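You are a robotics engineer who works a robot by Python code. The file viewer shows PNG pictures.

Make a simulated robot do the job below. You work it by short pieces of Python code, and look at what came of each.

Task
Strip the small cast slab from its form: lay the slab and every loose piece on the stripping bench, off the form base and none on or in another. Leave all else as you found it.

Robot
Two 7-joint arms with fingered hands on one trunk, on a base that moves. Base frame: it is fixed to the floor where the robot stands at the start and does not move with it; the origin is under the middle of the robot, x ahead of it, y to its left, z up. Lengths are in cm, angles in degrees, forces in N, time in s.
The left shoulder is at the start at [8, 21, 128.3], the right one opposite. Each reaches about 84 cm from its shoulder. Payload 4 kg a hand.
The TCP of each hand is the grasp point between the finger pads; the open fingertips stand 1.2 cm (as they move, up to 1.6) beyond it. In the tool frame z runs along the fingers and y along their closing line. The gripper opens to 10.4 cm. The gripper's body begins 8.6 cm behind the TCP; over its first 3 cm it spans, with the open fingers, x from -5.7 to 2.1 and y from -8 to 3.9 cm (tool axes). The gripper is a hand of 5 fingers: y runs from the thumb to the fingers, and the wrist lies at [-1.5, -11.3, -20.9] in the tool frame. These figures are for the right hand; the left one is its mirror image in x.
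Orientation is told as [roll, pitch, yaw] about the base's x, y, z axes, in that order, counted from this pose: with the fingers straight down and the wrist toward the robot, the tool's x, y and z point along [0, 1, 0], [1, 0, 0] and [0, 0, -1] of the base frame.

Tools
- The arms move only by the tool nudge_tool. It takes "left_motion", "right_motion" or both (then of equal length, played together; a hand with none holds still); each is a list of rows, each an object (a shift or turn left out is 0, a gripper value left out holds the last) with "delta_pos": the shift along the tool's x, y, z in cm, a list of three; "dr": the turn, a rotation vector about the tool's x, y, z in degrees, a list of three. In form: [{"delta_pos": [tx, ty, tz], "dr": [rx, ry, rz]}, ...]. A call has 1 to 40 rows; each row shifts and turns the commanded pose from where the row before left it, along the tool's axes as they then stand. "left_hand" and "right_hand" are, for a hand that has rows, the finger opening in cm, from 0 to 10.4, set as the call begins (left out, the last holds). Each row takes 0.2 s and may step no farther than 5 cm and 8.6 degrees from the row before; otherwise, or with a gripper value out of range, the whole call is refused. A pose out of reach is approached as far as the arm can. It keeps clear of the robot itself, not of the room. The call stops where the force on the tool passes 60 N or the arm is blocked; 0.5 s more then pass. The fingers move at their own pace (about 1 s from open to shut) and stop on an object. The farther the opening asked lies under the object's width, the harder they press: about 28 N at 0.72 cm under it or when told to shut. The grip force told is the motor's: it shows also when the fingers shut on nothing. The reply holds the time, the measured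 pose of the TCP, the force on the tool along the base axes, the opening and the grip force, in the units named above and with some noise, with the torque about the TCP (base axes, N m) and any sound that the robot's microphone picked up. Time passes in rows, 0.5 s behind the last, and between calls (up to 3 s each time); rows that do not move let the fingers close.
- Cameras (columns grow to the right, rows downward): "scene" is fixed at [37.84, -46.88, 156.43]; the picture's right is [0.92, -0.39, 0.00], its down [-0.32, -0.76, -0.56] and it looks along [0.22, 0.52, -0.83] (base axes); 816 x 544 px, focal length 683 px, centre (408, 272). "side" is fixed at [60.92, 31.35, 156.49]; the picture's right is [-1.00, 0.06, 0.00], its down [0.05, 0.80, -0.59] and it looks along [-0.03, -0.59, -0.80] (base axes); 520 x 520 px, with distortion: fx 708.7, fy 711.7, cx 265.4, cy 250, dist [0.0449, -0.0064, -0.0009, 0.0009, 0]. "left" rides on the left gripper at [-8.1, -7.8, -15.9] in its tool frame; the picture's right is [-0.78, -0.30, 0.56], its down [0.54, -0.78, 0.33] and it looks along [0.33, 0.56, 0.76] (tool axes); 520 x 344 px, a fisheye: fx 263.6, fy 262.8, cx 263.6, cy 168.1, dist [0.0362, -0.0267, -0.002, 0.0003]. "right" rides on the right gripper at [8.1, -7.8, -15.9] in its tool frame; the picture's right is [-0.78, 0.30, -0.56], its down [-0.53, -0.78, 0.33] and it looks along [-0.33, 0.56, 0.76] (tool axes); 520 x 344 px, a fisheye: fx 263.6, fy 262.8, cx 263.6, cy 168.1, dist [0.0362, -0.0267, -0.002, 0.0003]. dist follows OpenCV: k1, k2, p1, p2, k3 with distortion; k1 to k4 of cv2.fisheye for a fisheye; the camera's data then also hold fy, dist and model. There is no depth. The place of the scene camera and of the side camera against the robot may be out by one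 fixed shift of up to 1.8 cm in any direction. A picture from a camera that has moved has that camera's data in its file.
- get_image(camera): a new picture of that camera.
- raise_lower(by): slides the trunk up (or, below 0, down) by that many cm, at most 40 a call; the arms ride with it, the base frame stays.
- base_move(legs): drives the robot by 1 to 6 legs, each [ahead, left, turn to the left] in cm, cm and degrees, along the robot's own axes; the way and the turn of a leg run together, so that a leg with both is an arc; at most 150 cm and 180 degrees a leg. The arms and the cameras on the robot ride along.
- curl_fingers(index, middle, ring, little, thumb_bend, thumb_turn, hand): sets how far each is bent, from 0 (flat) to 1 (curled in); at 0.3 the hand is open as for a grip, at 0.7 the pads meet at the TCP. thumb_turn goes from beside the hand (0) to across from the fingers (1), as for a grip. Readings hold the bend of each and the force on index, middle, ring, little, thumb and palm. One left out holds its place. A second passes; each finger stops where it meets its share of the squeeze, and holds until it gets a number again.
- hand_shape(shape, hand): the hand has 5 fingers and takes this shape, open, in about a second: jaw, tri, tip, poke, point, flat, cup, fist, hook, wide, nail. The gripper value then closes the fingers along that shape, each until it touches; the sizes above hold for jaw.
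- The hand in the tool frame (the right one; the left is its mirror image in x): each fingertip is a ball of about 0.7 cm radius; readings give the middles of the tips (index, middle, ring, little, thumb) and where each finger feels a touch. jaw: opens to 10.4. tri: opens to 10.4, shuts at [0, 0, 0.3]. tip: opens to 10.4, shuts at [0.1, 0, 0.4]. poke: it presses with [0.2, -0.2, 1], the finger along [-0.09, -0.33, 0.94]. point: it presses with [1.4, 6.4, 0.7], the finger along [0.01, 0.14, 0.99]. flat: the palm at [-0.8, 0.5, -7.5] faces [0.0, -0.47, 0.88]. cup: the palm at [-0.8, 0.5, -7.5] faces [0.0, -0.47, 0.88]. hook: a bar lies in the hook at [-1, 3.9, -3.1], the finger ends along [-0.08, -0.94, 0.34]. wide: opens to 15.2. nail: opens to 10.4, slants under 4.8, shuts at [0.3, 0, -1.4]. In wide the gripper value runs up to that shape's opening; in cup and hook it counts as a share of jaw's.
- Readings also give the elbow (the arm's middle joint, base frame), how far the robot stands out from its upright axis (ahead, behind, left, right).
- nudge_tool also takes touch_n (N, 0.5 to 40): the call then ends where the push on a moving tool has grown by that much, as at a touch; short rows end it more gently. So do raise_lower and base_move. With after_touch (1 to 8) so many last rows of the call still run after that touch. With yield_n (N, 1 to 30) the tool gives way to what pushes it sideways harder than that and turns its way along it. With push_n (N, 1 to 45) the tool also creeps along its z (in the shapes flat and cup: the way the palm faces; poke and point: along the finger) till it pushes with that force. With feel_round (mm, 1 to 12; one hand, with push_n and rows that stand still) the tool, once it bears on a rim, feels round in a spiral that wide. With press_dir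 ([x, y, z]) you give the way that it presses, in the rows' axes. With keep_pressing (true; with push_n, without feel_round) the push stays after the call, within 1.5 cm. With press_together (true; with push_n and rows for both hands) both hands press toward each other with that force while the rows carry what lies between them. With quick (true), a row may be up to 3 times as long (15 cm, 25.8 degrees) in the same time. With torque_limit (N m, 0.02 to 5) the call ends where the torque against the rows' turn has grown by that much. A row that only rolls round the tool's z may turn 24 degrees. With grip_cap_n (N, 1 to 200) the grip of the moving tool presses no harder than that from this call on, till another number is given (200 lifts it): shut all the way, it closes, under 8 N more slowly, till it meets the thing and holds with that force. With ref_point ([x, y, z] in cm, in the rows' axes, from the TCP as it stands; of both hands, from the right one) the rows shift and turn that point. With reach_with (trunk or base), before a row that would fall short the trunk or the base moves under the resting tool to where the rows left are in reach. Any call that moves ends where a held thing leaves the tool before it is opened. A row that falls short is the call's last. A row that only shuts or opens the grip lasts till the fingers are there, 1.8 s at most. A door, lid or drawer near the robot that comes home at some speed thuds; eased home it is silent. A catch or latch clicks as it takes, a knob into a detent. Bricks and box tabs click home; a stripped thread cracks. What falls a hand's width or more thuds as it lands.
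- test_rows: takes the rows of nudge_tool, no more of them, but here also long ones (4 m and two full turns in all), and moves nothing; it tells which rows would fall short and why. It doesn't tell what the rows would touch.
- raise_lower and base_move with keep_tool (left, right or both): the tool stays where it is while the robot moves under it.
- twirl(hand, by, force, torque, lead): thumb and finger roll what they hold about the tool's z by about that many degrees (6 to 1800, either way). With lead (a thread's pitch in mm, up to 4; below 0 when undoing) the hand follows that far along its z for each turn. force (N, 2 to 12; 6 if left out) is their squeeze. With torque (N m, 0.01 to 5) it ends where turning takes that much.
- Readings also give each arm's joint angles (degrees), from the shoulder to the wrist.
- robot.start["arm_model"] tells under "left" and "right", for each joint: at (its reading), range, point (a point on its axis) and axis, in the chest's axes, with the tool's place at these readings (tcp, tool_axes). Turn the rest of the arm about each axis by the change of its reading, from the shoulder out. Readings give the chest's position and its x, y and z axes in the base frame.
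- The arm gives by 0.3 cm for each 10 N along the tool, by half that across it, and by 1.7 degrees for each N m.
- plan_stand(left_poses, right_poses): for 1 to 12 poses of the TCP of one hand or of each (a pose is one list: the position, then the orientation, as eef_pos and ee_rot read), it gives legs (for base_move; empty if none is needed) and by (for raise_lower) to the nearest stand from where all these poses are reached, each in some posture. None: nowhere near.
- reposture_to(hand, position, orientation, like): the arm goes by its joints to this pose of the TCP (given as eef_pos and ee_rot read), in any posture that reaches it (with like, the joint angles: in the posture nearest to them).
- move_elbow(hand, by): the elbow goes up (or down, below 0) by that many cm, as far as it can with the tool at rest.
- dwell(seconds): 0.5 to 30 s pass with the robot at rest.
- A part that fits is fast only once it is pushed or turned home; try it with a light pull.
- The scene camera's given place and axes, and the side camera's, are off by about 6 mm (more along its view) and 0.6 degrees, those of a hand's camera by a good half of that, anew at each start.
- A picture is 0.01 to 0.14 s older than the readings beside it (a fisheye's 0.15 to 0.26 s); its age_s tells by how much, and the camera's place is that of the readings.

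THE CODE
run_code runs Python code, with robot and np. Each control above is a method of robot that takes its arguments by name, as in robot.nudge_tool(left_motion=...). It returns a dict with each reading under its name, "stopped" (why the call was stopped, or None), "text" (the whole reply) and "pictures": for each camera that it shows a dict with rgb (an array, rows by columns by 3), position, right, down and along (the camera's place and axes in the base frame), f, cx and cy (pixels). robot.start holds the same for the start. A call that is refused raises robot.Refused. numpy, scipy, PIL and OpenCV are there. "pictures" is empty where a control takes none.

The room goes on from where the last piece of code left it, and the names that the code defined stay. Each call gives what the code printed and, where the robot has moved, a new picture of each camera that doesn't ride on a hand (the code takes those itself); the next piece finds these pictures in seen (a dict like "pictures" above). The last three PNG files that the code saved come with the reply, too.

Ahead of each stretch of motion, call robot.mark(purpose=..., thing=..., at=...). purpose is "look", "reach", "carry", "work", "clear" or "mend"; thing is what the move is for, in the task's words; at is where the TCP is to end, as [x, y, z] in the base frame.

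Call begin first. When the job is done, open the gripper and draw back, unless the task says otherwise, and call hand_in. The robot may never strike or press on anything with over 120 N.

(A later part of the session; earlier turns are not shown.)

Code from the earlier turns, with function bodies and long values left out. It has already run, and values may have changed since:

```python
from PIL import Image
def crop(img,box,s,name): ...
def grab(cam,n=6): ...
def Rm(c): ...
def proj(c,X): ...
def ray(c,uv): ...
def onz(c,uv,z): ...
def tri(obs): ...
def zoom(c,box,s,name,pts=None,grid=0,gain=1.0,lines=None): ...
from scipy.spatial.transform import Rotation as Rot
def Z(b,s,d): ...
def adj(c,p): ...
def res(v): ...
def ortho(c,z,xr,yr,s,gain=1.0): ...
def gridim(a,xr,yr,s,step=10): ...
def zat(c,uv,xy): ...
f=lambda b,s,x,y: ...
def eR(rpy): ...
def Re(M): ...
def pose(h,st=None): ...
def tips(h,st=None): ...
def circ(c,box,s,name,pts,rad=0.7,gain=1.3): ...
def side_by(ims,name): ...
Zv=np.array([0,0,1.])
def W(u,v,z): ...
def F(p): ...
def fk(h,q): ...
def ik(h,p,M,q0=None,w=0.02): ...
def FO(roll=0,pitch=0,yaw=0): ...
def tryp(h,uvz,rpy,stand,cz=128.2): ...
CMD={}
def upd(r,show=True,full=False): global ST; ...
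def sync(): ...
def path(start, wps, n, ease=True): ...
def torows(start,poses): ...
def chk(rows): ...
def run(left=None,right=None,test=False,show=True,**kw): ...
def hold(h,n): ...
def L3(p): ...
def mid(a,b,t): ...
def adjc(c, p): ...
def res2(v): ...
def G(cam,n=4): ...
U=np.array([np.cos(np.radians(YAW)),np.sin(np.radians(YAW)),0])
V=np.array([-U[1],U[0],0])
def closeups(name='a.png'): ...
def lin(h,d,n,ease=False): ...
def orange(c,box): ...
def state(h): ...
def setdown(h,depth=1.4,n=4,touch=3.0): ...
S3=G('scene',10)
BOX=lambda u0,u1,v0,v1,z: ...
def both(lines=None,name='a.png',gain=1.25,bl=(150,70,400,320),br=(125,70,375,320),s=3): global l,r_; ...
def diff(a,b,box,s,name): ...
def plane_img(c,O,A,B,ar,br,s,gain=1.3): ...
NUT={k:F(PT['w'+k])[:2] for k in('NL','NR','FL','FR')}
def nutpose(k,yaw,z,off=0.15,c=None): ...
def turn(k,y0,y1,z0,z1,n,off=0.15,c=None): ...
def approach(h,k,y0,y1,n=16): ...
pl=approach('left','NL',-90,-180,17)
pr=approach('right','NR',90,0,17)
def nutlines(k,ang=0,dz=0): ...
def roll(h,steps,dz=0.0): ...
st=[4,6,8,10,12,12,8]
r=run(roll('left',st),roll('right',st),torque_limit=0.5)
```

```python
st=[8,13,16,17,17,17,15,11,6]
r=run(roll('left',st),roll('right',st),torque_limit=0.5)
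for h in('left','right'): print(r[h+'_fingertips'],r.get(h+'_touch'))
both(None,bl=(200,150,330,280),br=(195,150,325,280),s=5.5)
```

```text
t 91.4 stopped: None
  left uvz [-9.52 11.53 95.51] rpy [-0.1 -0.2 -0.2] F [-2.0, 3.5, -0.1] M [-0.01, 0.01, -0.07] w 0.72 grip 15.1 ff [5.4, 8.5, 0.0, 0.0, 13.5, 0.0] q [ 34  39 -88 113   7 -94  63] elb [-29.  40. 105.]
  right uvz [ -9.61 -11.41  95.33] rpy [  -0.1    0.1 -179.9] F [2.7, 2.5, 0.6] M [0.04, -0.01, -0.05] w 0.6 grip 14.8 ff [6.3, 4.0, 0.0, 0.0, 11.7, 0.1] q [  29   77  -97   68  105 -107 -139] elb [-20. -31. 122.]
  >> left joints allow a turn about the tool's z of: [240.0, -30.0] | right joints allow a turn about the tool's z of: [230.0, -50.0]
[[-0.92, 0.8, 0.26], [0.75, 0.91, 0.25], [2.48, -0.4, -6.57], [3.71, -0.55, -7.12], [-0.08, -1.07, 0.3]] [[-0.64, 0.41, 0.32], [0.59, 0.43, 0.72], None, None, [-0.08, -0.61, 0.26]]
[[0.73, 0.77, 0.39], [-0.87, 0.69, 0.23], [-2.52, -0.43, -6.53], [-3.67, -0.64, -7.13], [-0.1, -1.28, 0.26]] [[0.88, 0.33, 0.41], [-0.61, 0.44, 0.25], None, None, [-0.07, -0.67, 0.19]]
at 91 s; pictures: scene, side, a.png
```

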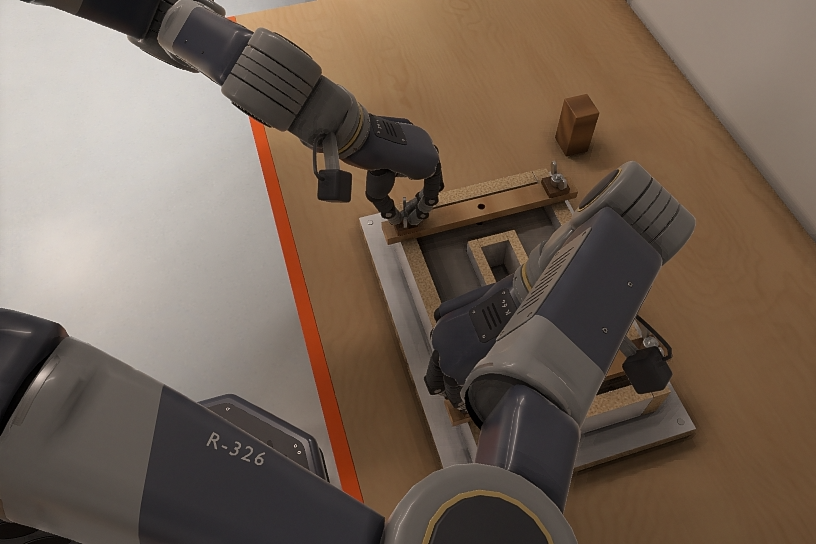

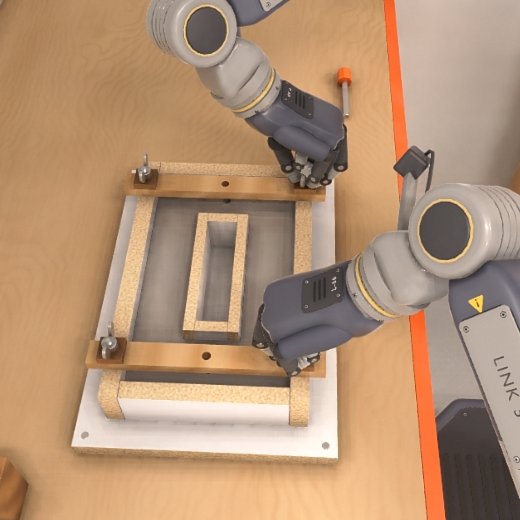

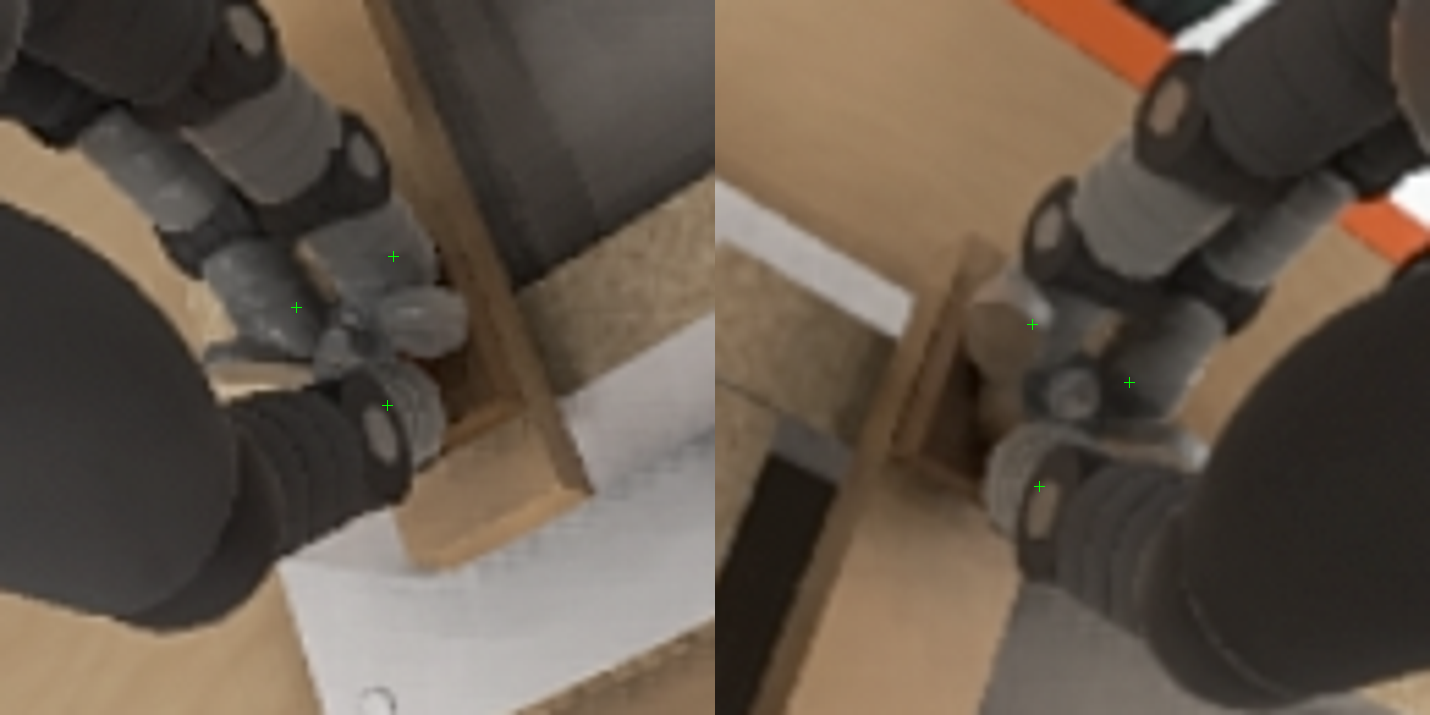

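```python
S5=G('scene',10);D5=G('side',10)
ims=[]
for c in(S3,S5):
    zoom(c,(380,188,430,245),13,'a.png',gain=1.6,grid=10); ims.append(Image.open('a.png').copy())
side_by(ims,'a.png')
l=G('left',8);r_=G('right',8)
zoom(l,(225,180,305,250),9,'b.png',gain=1.7,lines=nutlines('NL',165)); a=Image.open('b.png').copy()
zoom(r_,(220,180,300,250),9,'b.png',gain=1.7,lines=nutlines('NR',170)); side_by([a,Image.open('b.png').copy()],'b.png')
```

```text
at 91 s; pictures: a.png, b.png
```

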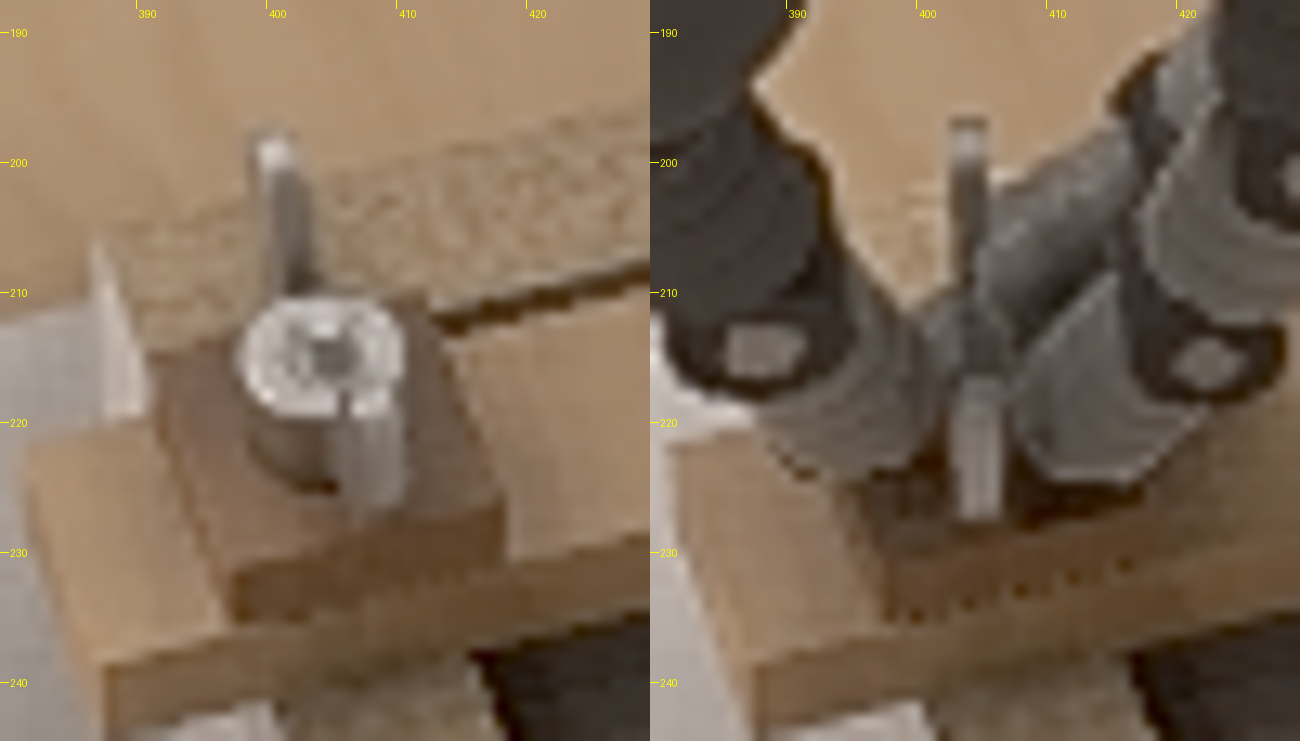

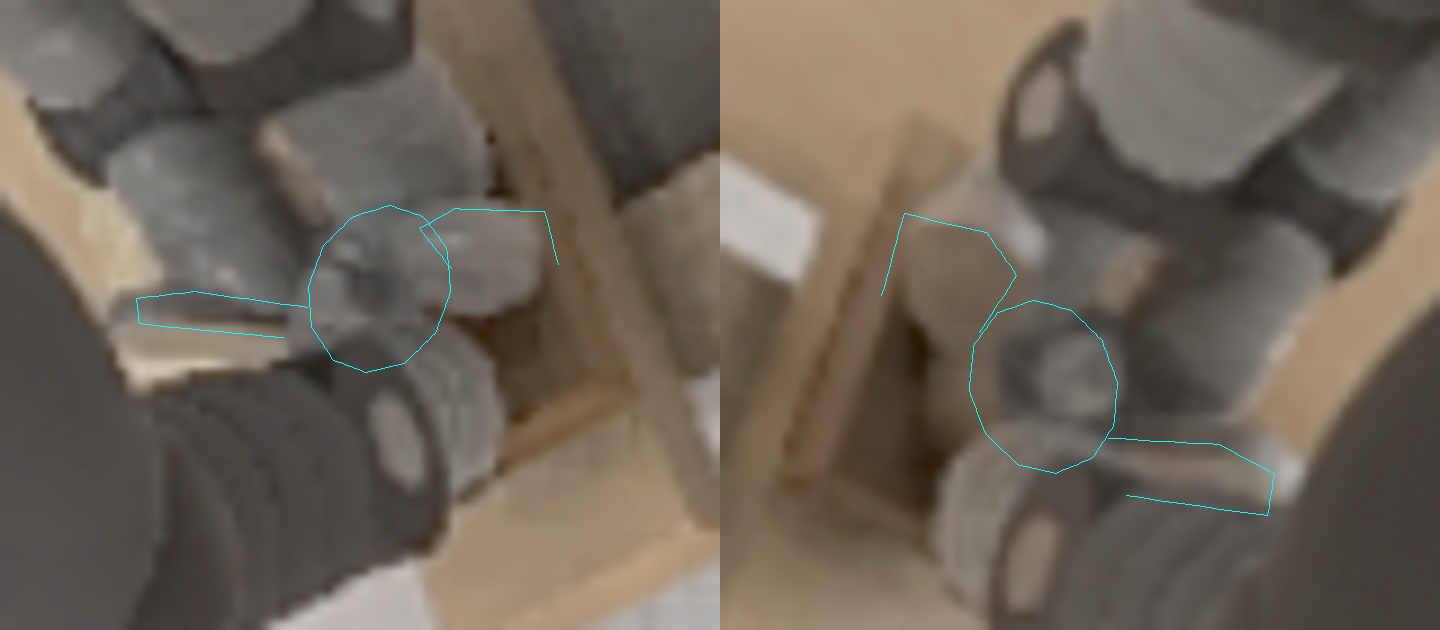

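```python
robot.mark(purpose='work',thing='near wing nuts: spin them up the studs',at=L3(W(-9.5,-11.5,95.8)))
# open, swing the wrists back to an easy posture
pl=hold('left',3)+roll('left',[-2,-4,-5,-6,-6,-5,-4,-3]); pr=hold('right',3)+roll('right',[-10,-18,-22,-23,-23,-22,-17,-10])
r=run(pl,pr,left_hand=6.0,right_hand=6.0); sync()
TH={h:np.array(r[h+'_fingertips'][4]) for h in('left','right')}; print(TH,r['left_fingertips'],r['right_fingertips'])
SM={'left':FO(0,0,-35),'right':FO(0,0,35)}
def spinpose(h,k,th,R,z):
    t=np.radians(th); X=W(NUT[k][0]+R*np.cos(t),NUT[k][1]+R*np.sin(t),z); return (X-SM[h]@TH[h],SM[h])
for h,k in(('left','NL'),('right','NR')): print(h,F(tips(h)[4])[:2]-NUT[k])
both(nutlines('NL',165,.05)+nutlines('NR',170,.05),bl=(200,150,330,280),br=(195,150,325,280),s=5.5)
```

```text
t 96.5 stopped: None
  left uvz [-9.64 11.54 95.46] rpy [ -0.2  -0.1 -35. ] F [-0.4, -0.4, 0.1] M [0.01, 0.02, -0.02] w 5.84 grip 0.1 ff [0.1, 0.0, 0.1, 0.0, 0.0, 0.0] q [ 48  48 -93 113  33 -70  28] elb [-31.  45. 108.]
  right uvz [ -9.59 -11.54  95.24] rpy [ 0.3 -0.1 35.1] F [-0.7, 0.5, 0.5] M [-0.01, -0.03, 0.0] w 5.85 grip 0.1 ff [0.1, 0.0, 0.0, 0.1, 0.1, 0.0] q [  74   66 -104  114   55  -51   12] elb [-39. -41. 117.]
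  >> left joints allow a turn about the tool's z of: [200.0, -60.0] | right joints allow a turn about the tool's z of: [80.0, -190.0]
{'left': array([ 0.05, -3.72,  0.28]), 'right': array([ 0.03, -3.83,  0.35])} [[-0.94, 3.61, 0.43], [0.9, 3.71, 0.4], [2.48, -0.67, -5.52], [3.55, -0.78, -6.24], [0.05, -3.72, 0.28]] [[0.92, 3.72, 0.38], [-0.8, 3.7, 0.4], [-2.46, -0.74, -5.47], [-3.6, -0.86, -6.23], [0.03, -3.83, 0.35]]
left [-3.14  2.21]
right [-3.23 -2.19]
at 96 s; pictures: scene, side, a.png
```

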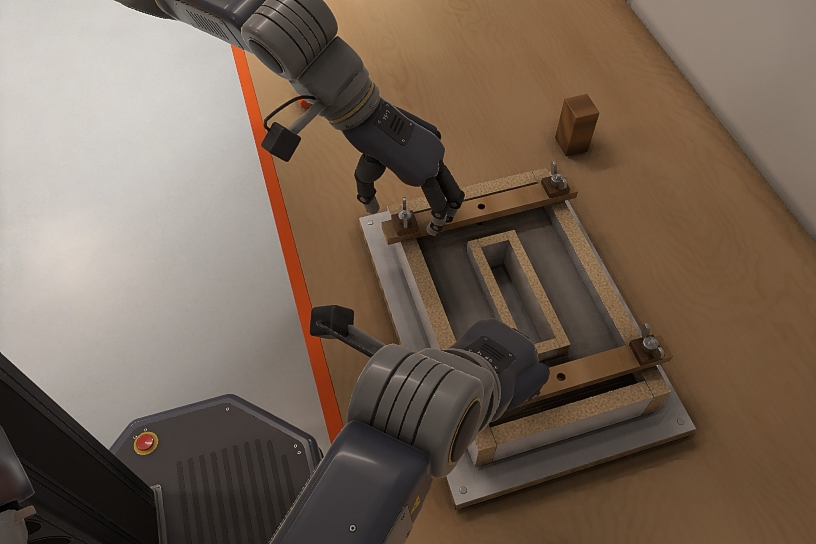

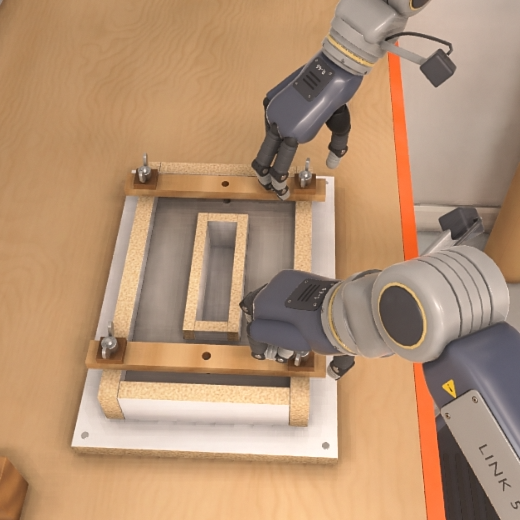

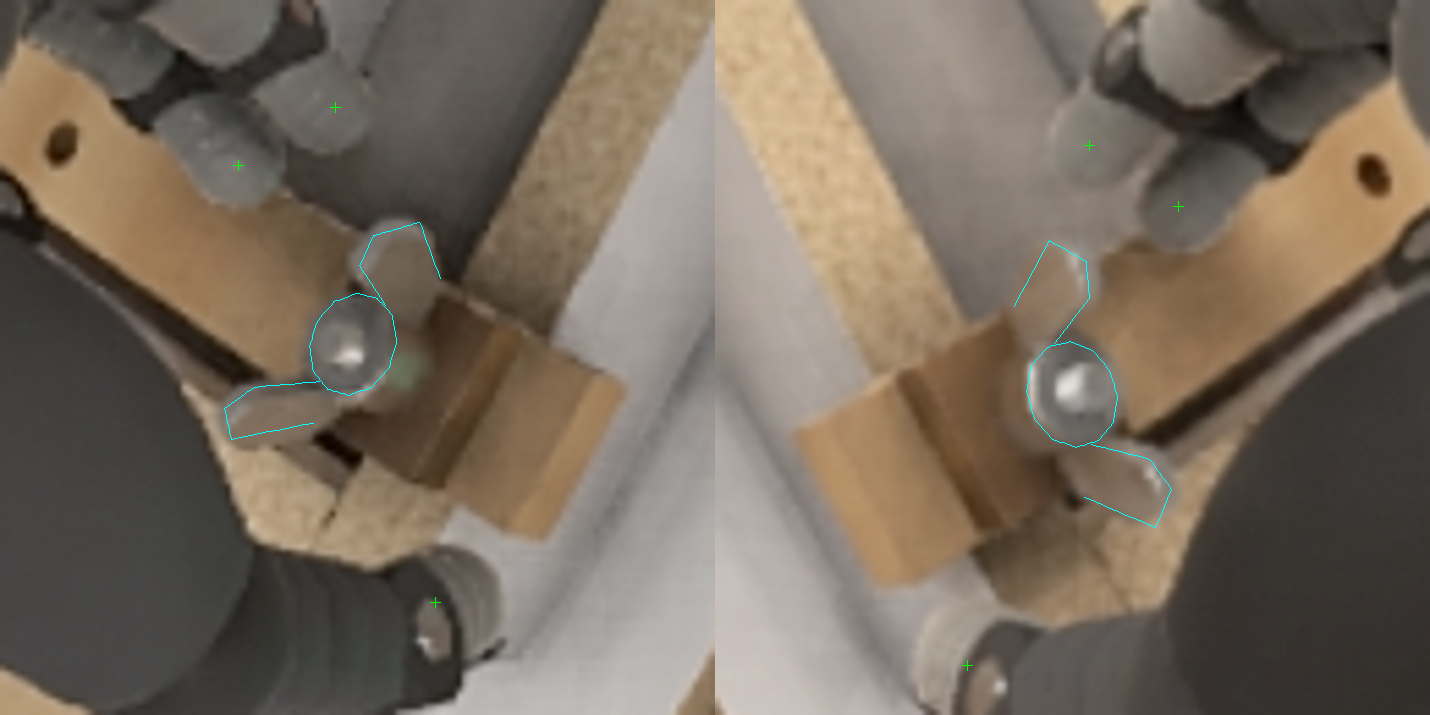

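```python
def spin(h,k,th0,n,z0,z1,R=1.8,step=30,entry=0):
    out=path(CMD[h],[spinpose(h,k,th0,R,z0)],entry,ease=False) if entry else []
    return out+[spinpose(h,k,th0+step*(i+1),R,z0+(z1-z0)*(i+1)/n) for i in range(n)]
pl=spin('left','NL',190,19,95.55,95.75,entry=4); pr=spin('right','NR',190,19,95.55,95.75,entry=4)
r=run(pl,pr); THETA=760
for h,k in(('left','NL'),('right','NR')): print(h,F(tips(h)[4])-np.r_[NUT[k],0],r[h+'_fingertips'][4],r.get(h+'_touch'))
both(nutlines('NL',THETA+33-90,.2)+nutlines('NR',THETA+33-90,.2),bl=(200,170,330,300),br=(195,170,325,300),s=5.5)
def nutzoom(name='b.png',ang=0,dz=0,ks=('NL','NR')):
    global S5,D5
    S5=G('scene',6);D5=G('side',6); ims=[]
    for c in(S5,D5):
        for k in ks:
            u,v=proj(c,W(*NUT[k],95.3))[0].astype(int); zoom(c,(u-22,v-25,u+22,v+25),8,name,gain=1.5 if c is S5 else 1,lines=nutlines(k,ang,dz)); ims.append(Image.open(name).copy())
    side_by(ims,name)
nutzoom(ang=THETA+33-90,dz=.2)
```

```text
t 101.6 stopped: None
  left uvz [-4.88 10.46 95.82] rpy [  0.4   0.2 -34.9] F [0.9, -1.7, 0.3] M [0.03, 0.0, 0.03] w 5.51 grip 0.1 ff [0.1, 0.0, 0.0, 0.0, 2.0, 0.1] q [ 40  51 -86 104  37 -68  25] elb [-27.  44. 110.]
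  right uvz [-5.12 -8.33 96.05] rpy [-0.2  0.1 34.9] F [0.3, -2.4, 1.1] M [-0.02, 0.0, 0.1] w 5.64 grip 0.0 ff [0.0, 0.1, 0.0, 0.0, 2.2, 0.0] q [ 60  66 -98 107  54 -54  17] elb [-33. -39. 116.]
  >> left joints allow a turn about the tool's z of: [190.0, -140.0] | right joints allow a turn about the tool's z of: [150.0, -180.0]
left [ 2.07  1.1  95.6 ] [0.29, -3.33, 0.23] [None, None, None, None, [0.01, -4.26, -0.47]]
right [ 1.72  1.02 95.77] [-0.26, -3.43, 0.29] [None, None, None, None, [0.32, -3.89, -0.13]]
at 103 s; pictures: scene, side, a.png, b.png
```

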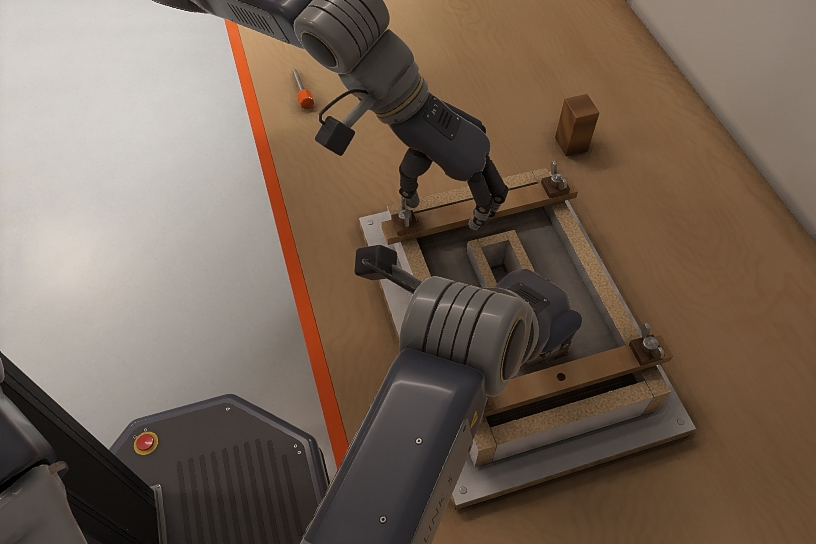

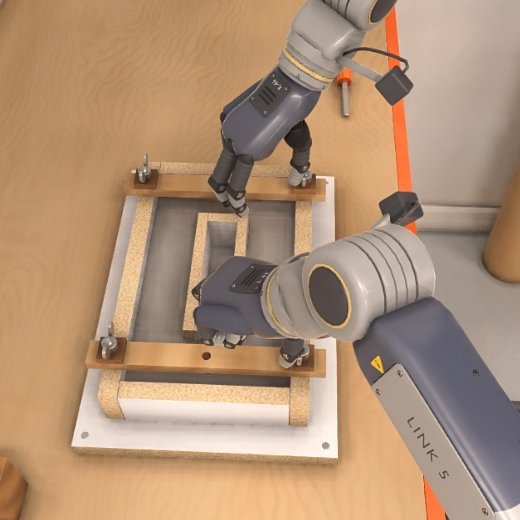

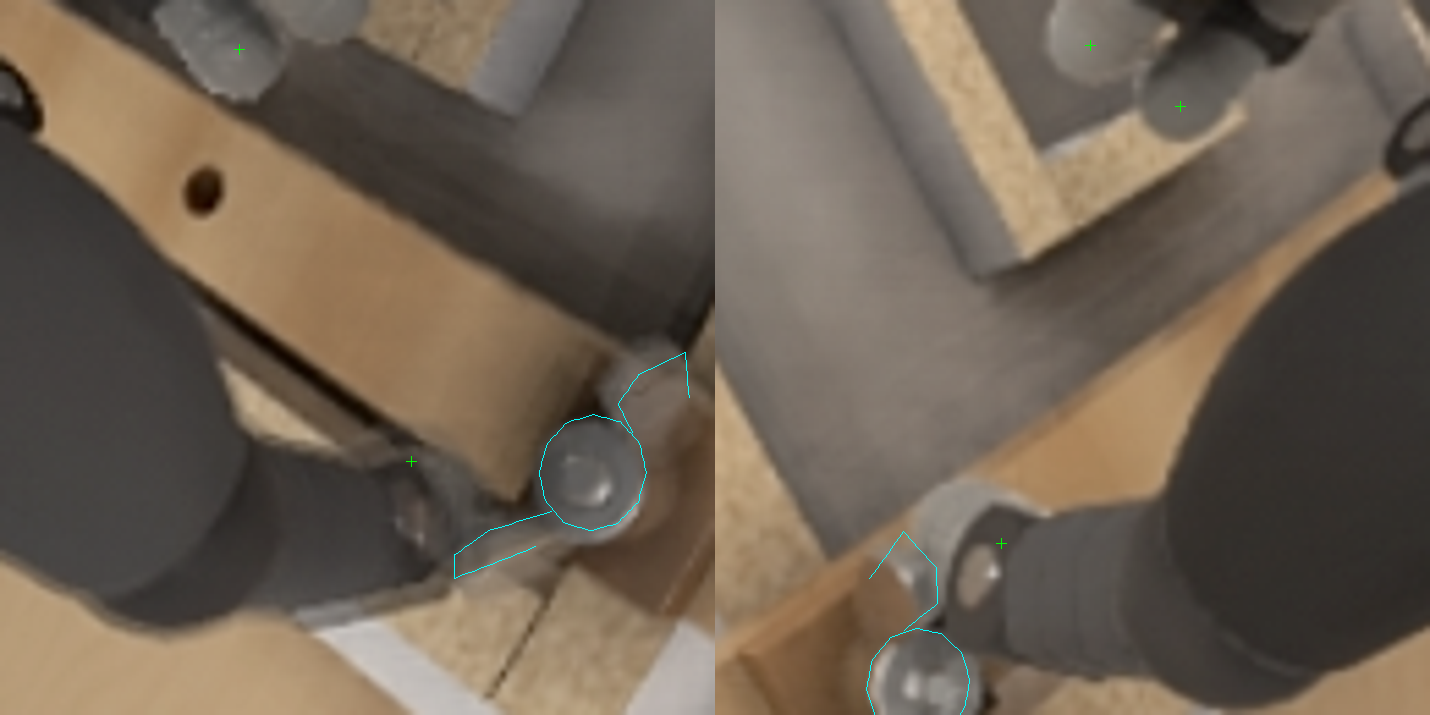

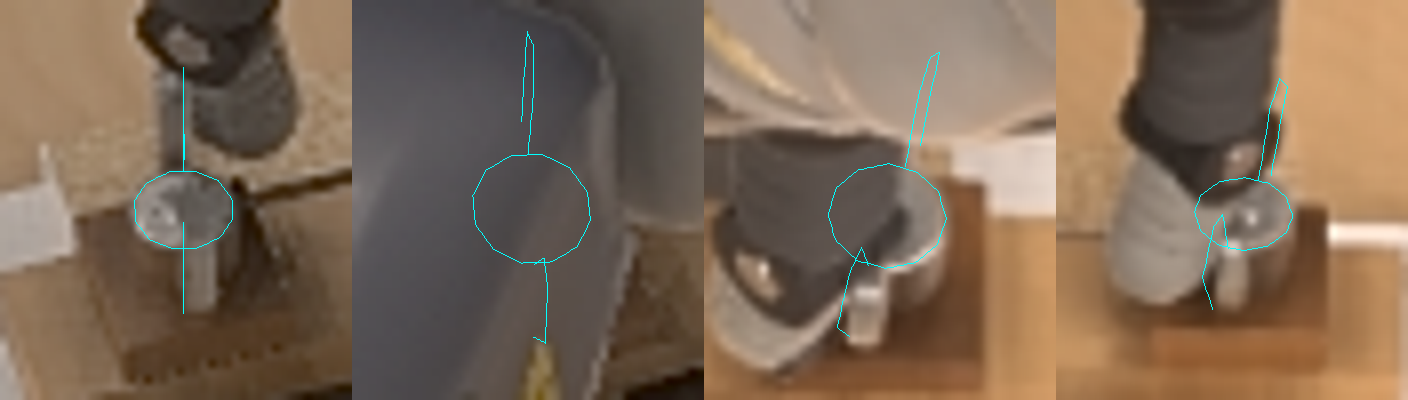

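```python
for h in TH: TH[h]=np.array([0.0,-3.9,0.3])
pl=spin('left','NL',THETA,38,95.85,96.2,R=1.7); pr=spin('right','NR',THETA,38,95.85,96.2,R=1.7)
r=run(pl,pr); THETA+=38*30
for h,k in(('left','NL'),('right','NR')): print(h,F(tips(h)[4])-np.r_[NUT[k],0],r[h+'_fingertips'][4],r.get(h+'_touch'))
```

```text
t 111.4 stopped: None
  left uvz [-6.55 10.91 96.42] rpy [  0.4   0.2 -34.9] F [0.5, -0.6, -0.5] M [0.01, -0.01, 0.0] w 5.92 grip 0.0 ff [0.1, 0.0, 0.1, 0.0, 0.0, 0.0] q [ 42  50 -86 108  36 -70  25] elb [-28.  44. 109.]
  right uvz [-6.69 -7.66 96.51] rpy [-0.2  0.  34.7] F [-0.6, 0.1, -0.2] M [-0.01, 0.01, 0.0] w 5.72 grip 0.1 ff [0.1, 0.1, 0.0, 0.0, 0.1, 0.0] q [  61   67 -100  110   52  -54   21] elb [-33. -40. 117.]
  >> left joints allow a turn about the tool's z of: [190.0, -70.0] | right joints allow a turn about the tool's z of: [80.0, -190.0]
left [-0.11  1.58 96.17] [0.03, -3.77, 0.26] None
right [-0.38  1.83 96.32] [0.15, -3.79, 0.19] None
at 111 s; pictures: scene, side
```

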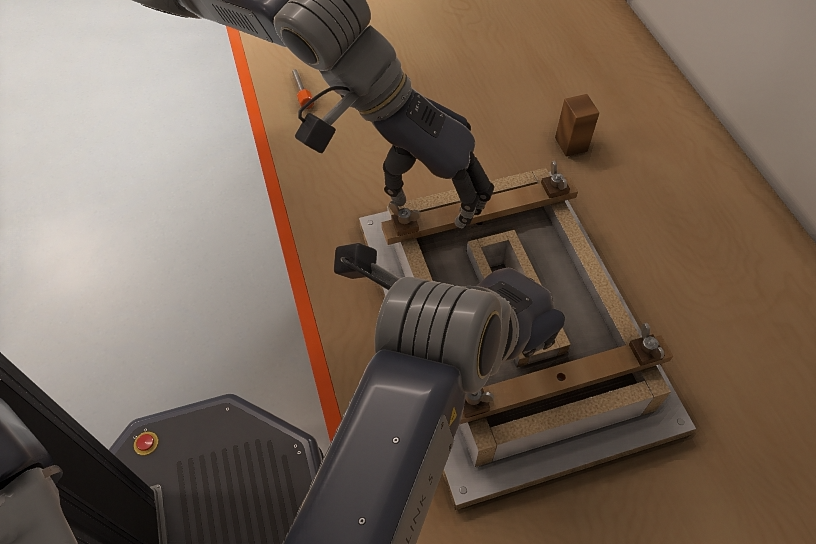

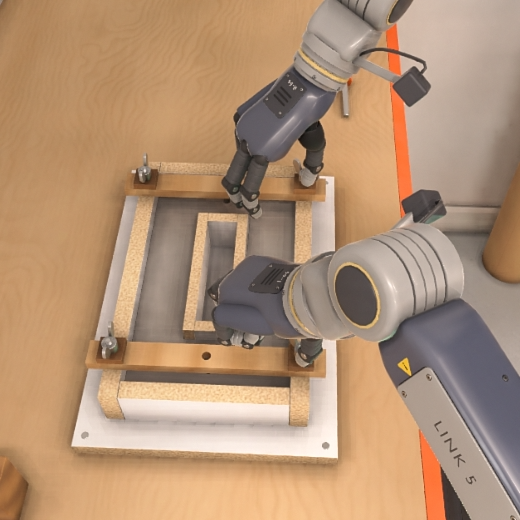

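```python
both(nutlines('NL',THETA+33-90,.55)+nutlines('NR',THETA+33-90,.55),bl=(200,190,350,340),br=(180,190,330,340),s=4.7)
nutzoom(ang=THETA+33-90,dz=.55)
```

```text
at 111 s; pictures: a.png, b.png
```

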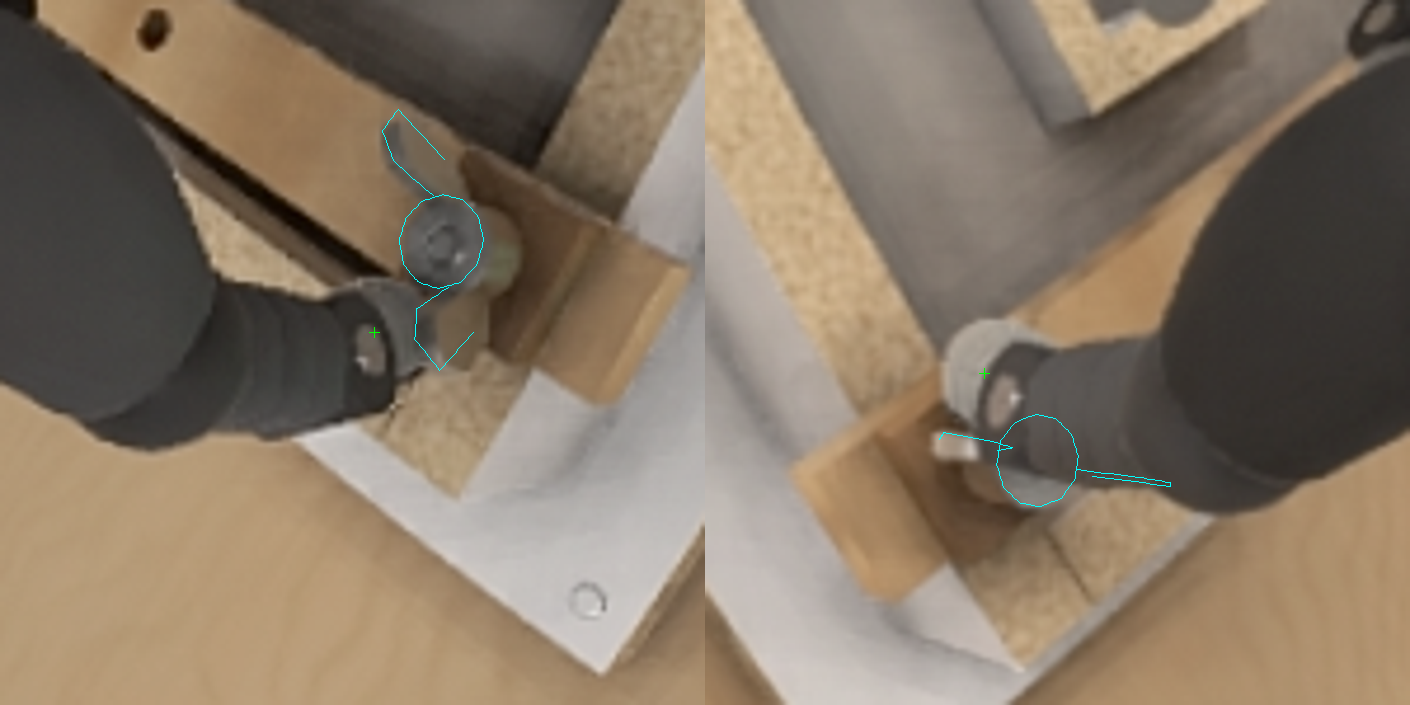

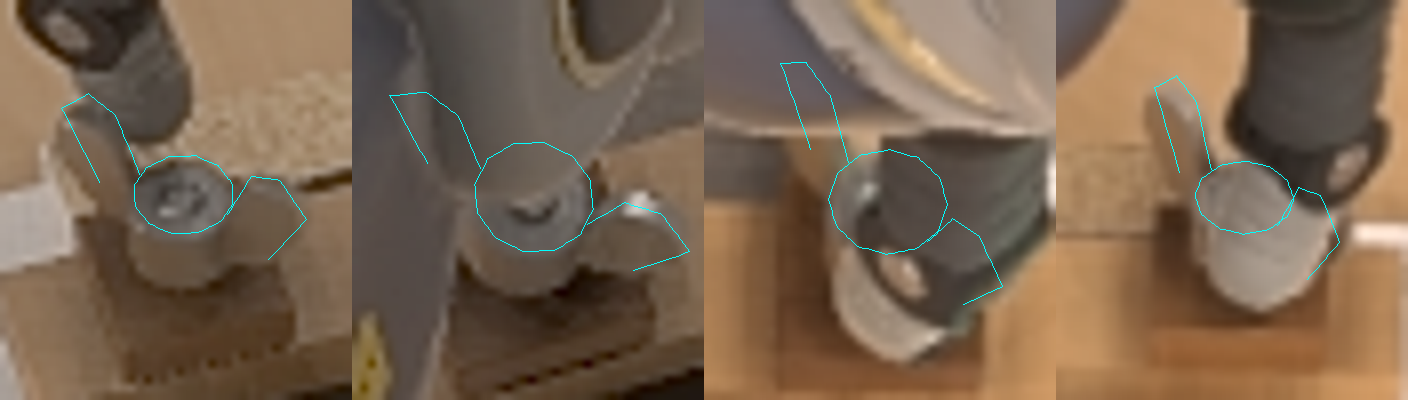

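```python
pl=spin('left','NL',THETA,40,96.05,96.38,R=1.7); pr=spin('right','NR',THETA,40,96.0,96.33,R=1.7)
r=run(pl,pr); THETA+=40*30
for h,k in(('left','NL'),('right','NR')): print(h,F(tips(h)[4])-np.r_[NUT[k],0],r[h+'_fingertips'][4],r.get(h+'_touch'))
print(THETA%360)
both(nutlines('NL',THETA+33-90,.8)+nutlines('NR',THETA+33-90,.8),bl=(200,170,350,320),br=(180,170,330,320),s=4.7)
nutzoom(ang=THETA+33-90,dz=.8)
```

```text
t 119.8 stopped: None
  left uvz [-7.44  8.17 96.47] rpy [  0.4   0.3 -34.9] F [-1.0, -0.4, -0.5] M [0.02, -0.04, -0.02] w 5.92 grip 0.1 ff [0.0, 0.1, 0.0, 0.0, 0.0, 0.0] q [ 36  48 -85 108  32 -73  29] elb [-27.  42. 108.]
  right uvz [ -7.63 -10.42  96.69] rpy [-0.1  0.  34.7] F [0.1, -0.3, 0.1] M [0.01, -0.02, -0.04] w 5.72 grip 0.1 ff [0.0, 0.1, 0.1, 0.0, 0.0, 0.0] q [  67   69 -102  112   56  -52   16] elb [-36. -41. 118.]
  >> left joints allow a turn about the tool's z of: [200.0, -130.0] | right joints allow a turn about the tool's z of: [80.0, -190.0]
left [-0.99 -1.15 96.23] [0.03, -3.77, 0.26] None
right [-1.32 -0.92 96.5 ] [0.15, -3.79, 0.19] None
220
at 120 s; pictures: scene, side, a.png, b.png
```

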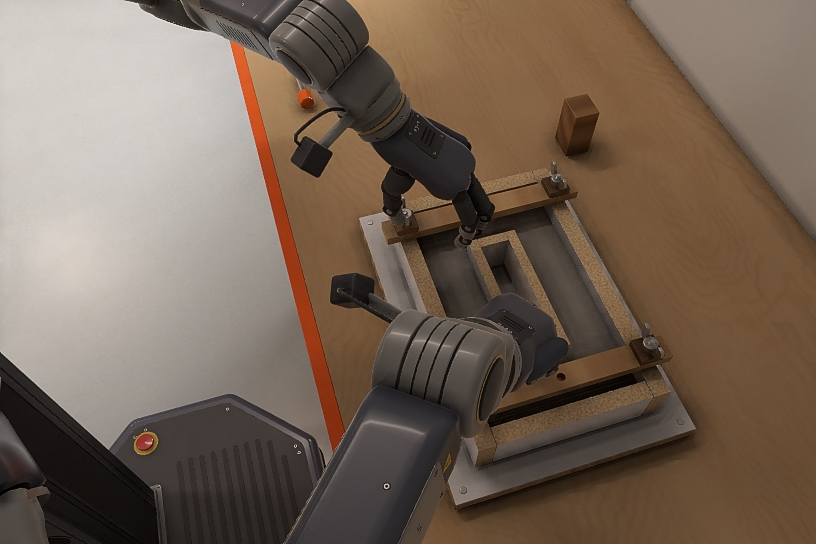

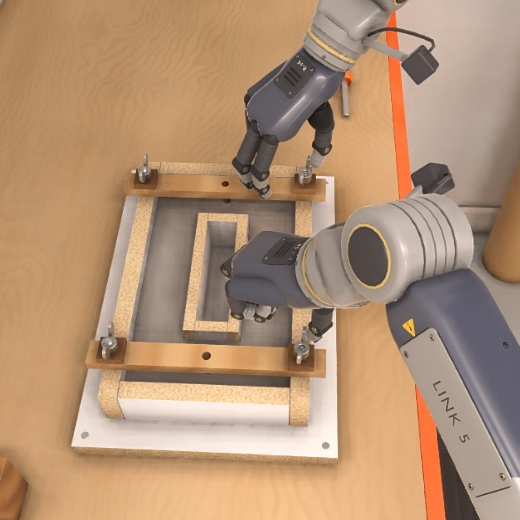

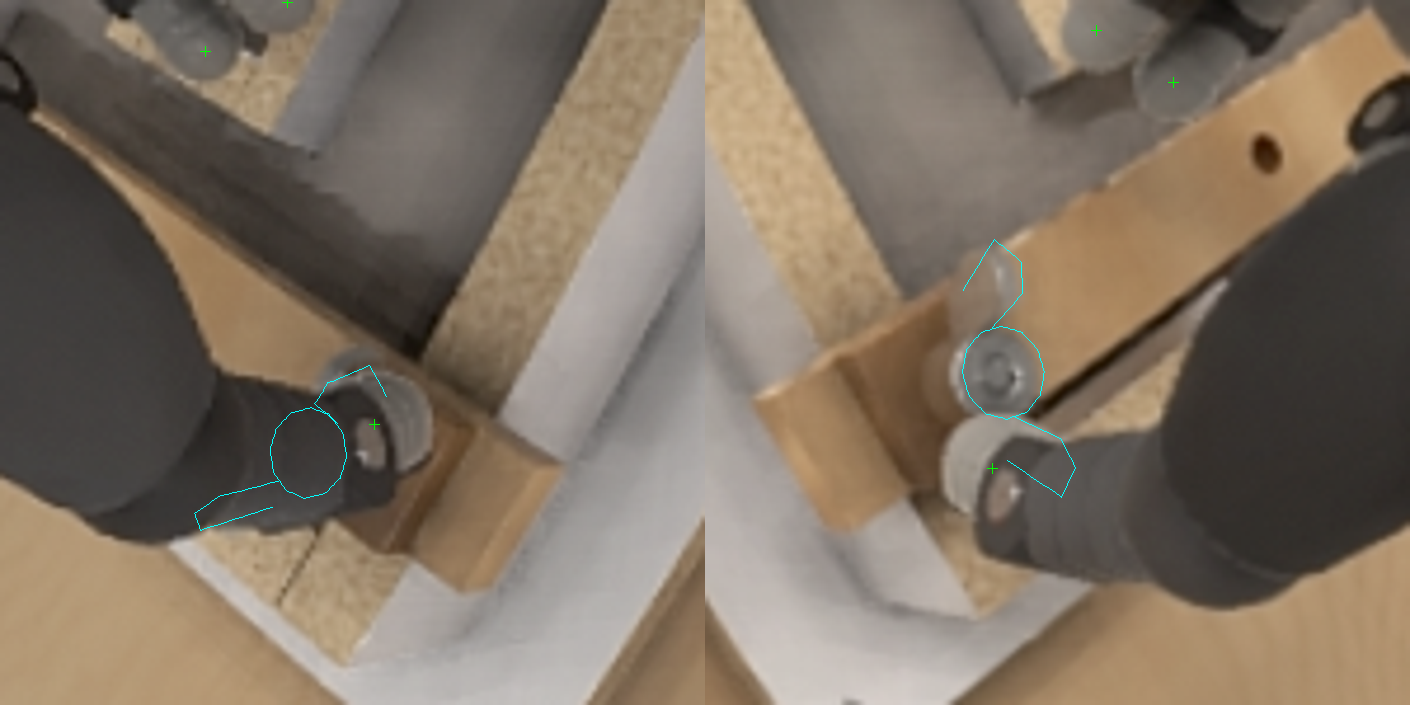

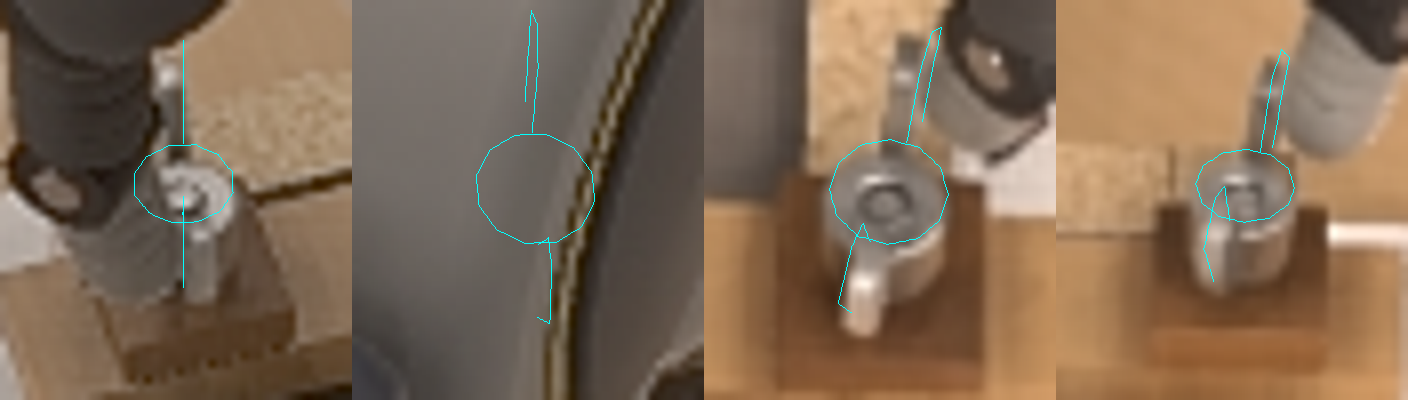

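```python
sync()
robot.mark(purpose='reach',thing='near wing nuts',at=L3(W(*NUT['NR'],95.55)))
pl=path(CMD['left'],[nutpose('NL',-5,95.55,0.05)],7); pr=path(CMD['right'],[nutpose('NR',15,95.5,0.05)],7)
r=run(pl,pr)
r=run(hold('left',1),hold('right',1),left_hand=0,right_hand=0,grip_cap_n=12)
for h in('left','right'): print(r[h+'_fingertips'],r.get(h+'_touch'))
both(None,bl=(200,150,330,280),br=(195,150,325,280),s=5.5)
```

```text
t 121.7 stopped: None
  left uvz [-9.49 11.37 95.73] rpy [-0.5 -0.2 -5.3] F [0.1, 0.3, 0.3] M [-0.03, -0.01, -0.02] w 5.92 grip 0.1 ff [0.0, 0.1, 0.0, 0.0, 0.0, 0.0] q [ 37  39 -88 114  10 -90  56] elb [-30.  40. 105.]
  right uvz [ -9.55 -11.52  95.43] rpy [-0.3  0.  14.9] F [-0.2, 0.2, 0.8] M [-0.01, 0.0, -0.01] w 5.72 grip 0.1 ff [0.1, 0.0, 0.0, 0.0, 0.0, 0.0] q [  71   60 -105  120   33  -64   41] elb [-38. -40. 114.]
  >> left joints allow a turn about the tool's z of: [230.0, -30.0] | right joints allow a turn about the tool's z of: [60.0, -210.0]
t 124.8 stopped: None
  left uvz [-9.46 11.42 95.76] rpy [-0.4 -0.2 -5.3] F [1.8, 0.8, 0.0] M [0.02, -0.05, -0.01] w 0.63 grip 11.8 ff [4.3, 7.9, 0.0, 0.0, 9.4, 0.0] q [ 37  39 -88 114   9 -90  56] elb [-30.  40. 105.]
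  right uvz [ -9.44 -11.57  95.47] rpy [-0.3  0.  14.9] F [1.5, -1.2, -0.5] M [0.0, 0.01, -0.04] w 0.62 grip 12.5 ff [6.0, 6.4, 0.1, 0.0, 9.8, 0.0] q [  71   60 -105  120   33  -64   41] elb [-38. -40. 114.]
  >> left joints allow a turn about the tool's z of: [230.0, -30.0] | right joints allow a turn about the tool's z of: [60.0, -210.0]
[[-0.95, 0.75, 0.39], [0.78, 0.92, 0.47], [2.4, -0.88, -6.14], [3.6, -0.77, -6.67], [-0.12, -1.24, 0.28]] [[-0.51, 0.41, 0.41], [0.62, 0.45, 0.39], None, None, [-0.07, -0.75, 0.29]]
[[0.88, 0.78, 0.36], [-0.77, 0.69, 0.38], [-2.47, -0.61, -6.15], [-3.64, -0.72, -6.67], [-0.02, -1.29, 0.24]] [[0.76, 0.43, 0.4], [-0.55, 0.29, 0.28], None, None, [0.12, -0.86, 0.31]]
at 125 s; pictures: scene, side, a.png
```

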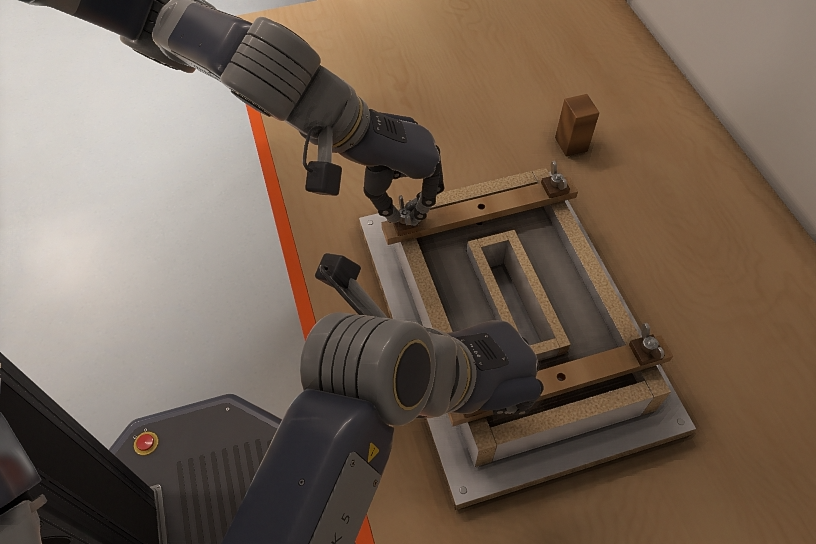

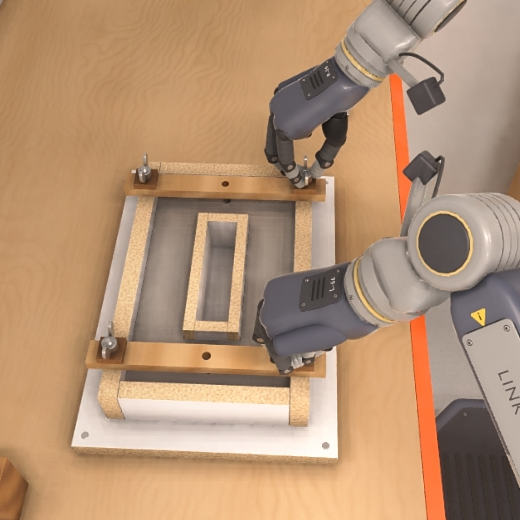

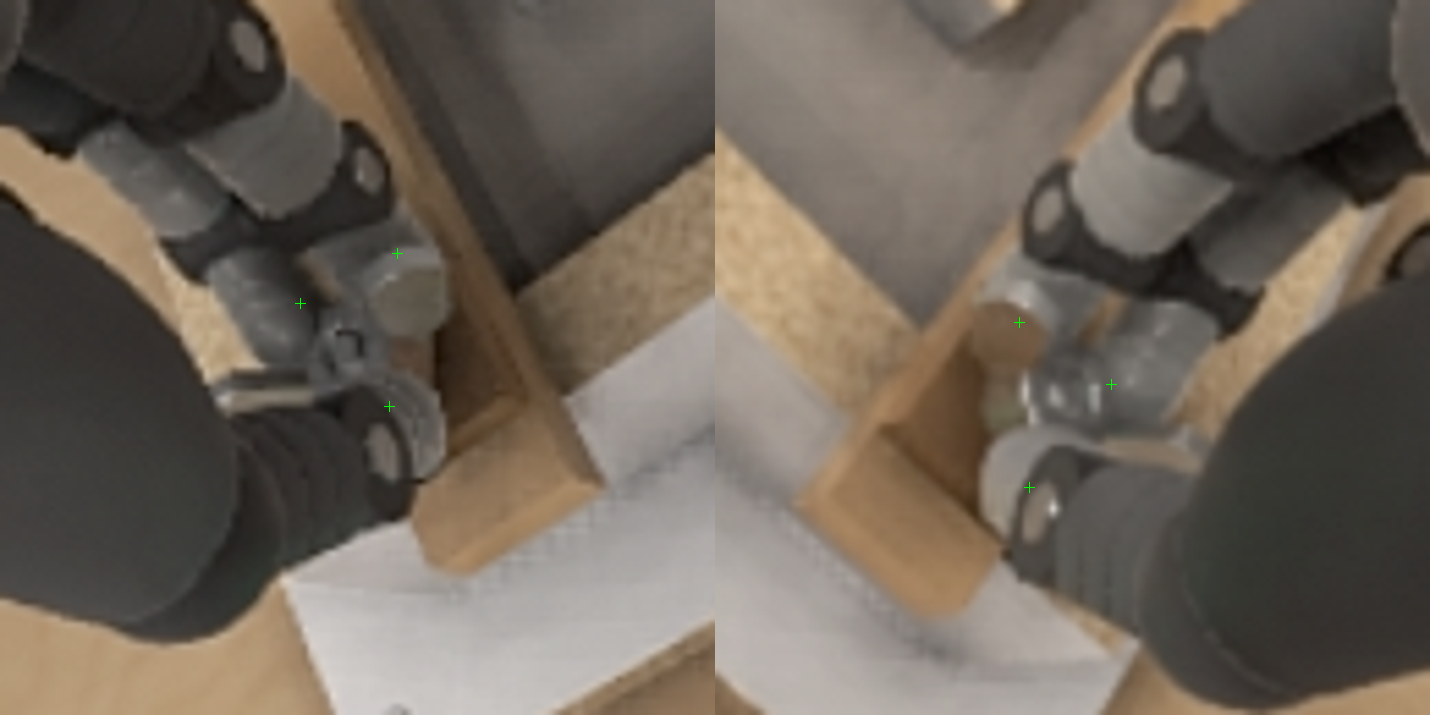

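```python
robot.mark(purpose='work',thing='near wing nuts: lift them off the studs',at=L3(W(*NUT['NR'],98)))
r=run(lin('left',[0,0,2.2],6),lin('right',[0,0,2.2],6),touch_n=5)
both(None,bl=(200,150,330,280),br=(195,150,325,280),s=5.5)
nutzoom(ang=0,dz=2.7)
```

```text
t 126.5 stopped: None
  left uvz [-9.54 11.44 97.82] rpy [-0.4 -0.2 -5.4] F [-0.7, 0.5, -0.1] M [0.01, 0.03, 0.01] w 0.68 grip 8.1 ff [3.2, 5.9, 0.1, 0.0, 8.0, 0.1] q [ 34  41 -84 116  12 -94  56] elb [-29.  40. 106.]
  right uvz [ -9.72 -11.58  97.74] rpy [-0.3  0.  15. ] F [0.2, 0.3, 0.0] M [-0.01, -0.03, -0.01] w 0.6 grip 8.3 ff [4.8, 3.3, 0.0, 0.1, 7.4, 0.1] q [  70   63 -101  122   37  -66   42] elb [-37. -40. 115.]
  >> left joints allow a turn about the tool's z of: [230.0, -30.0] | right joints allow a turn about the tool's z of: [60.0, -210.0]
at 126 s; pictures: scene, side, a.png, b.png
```

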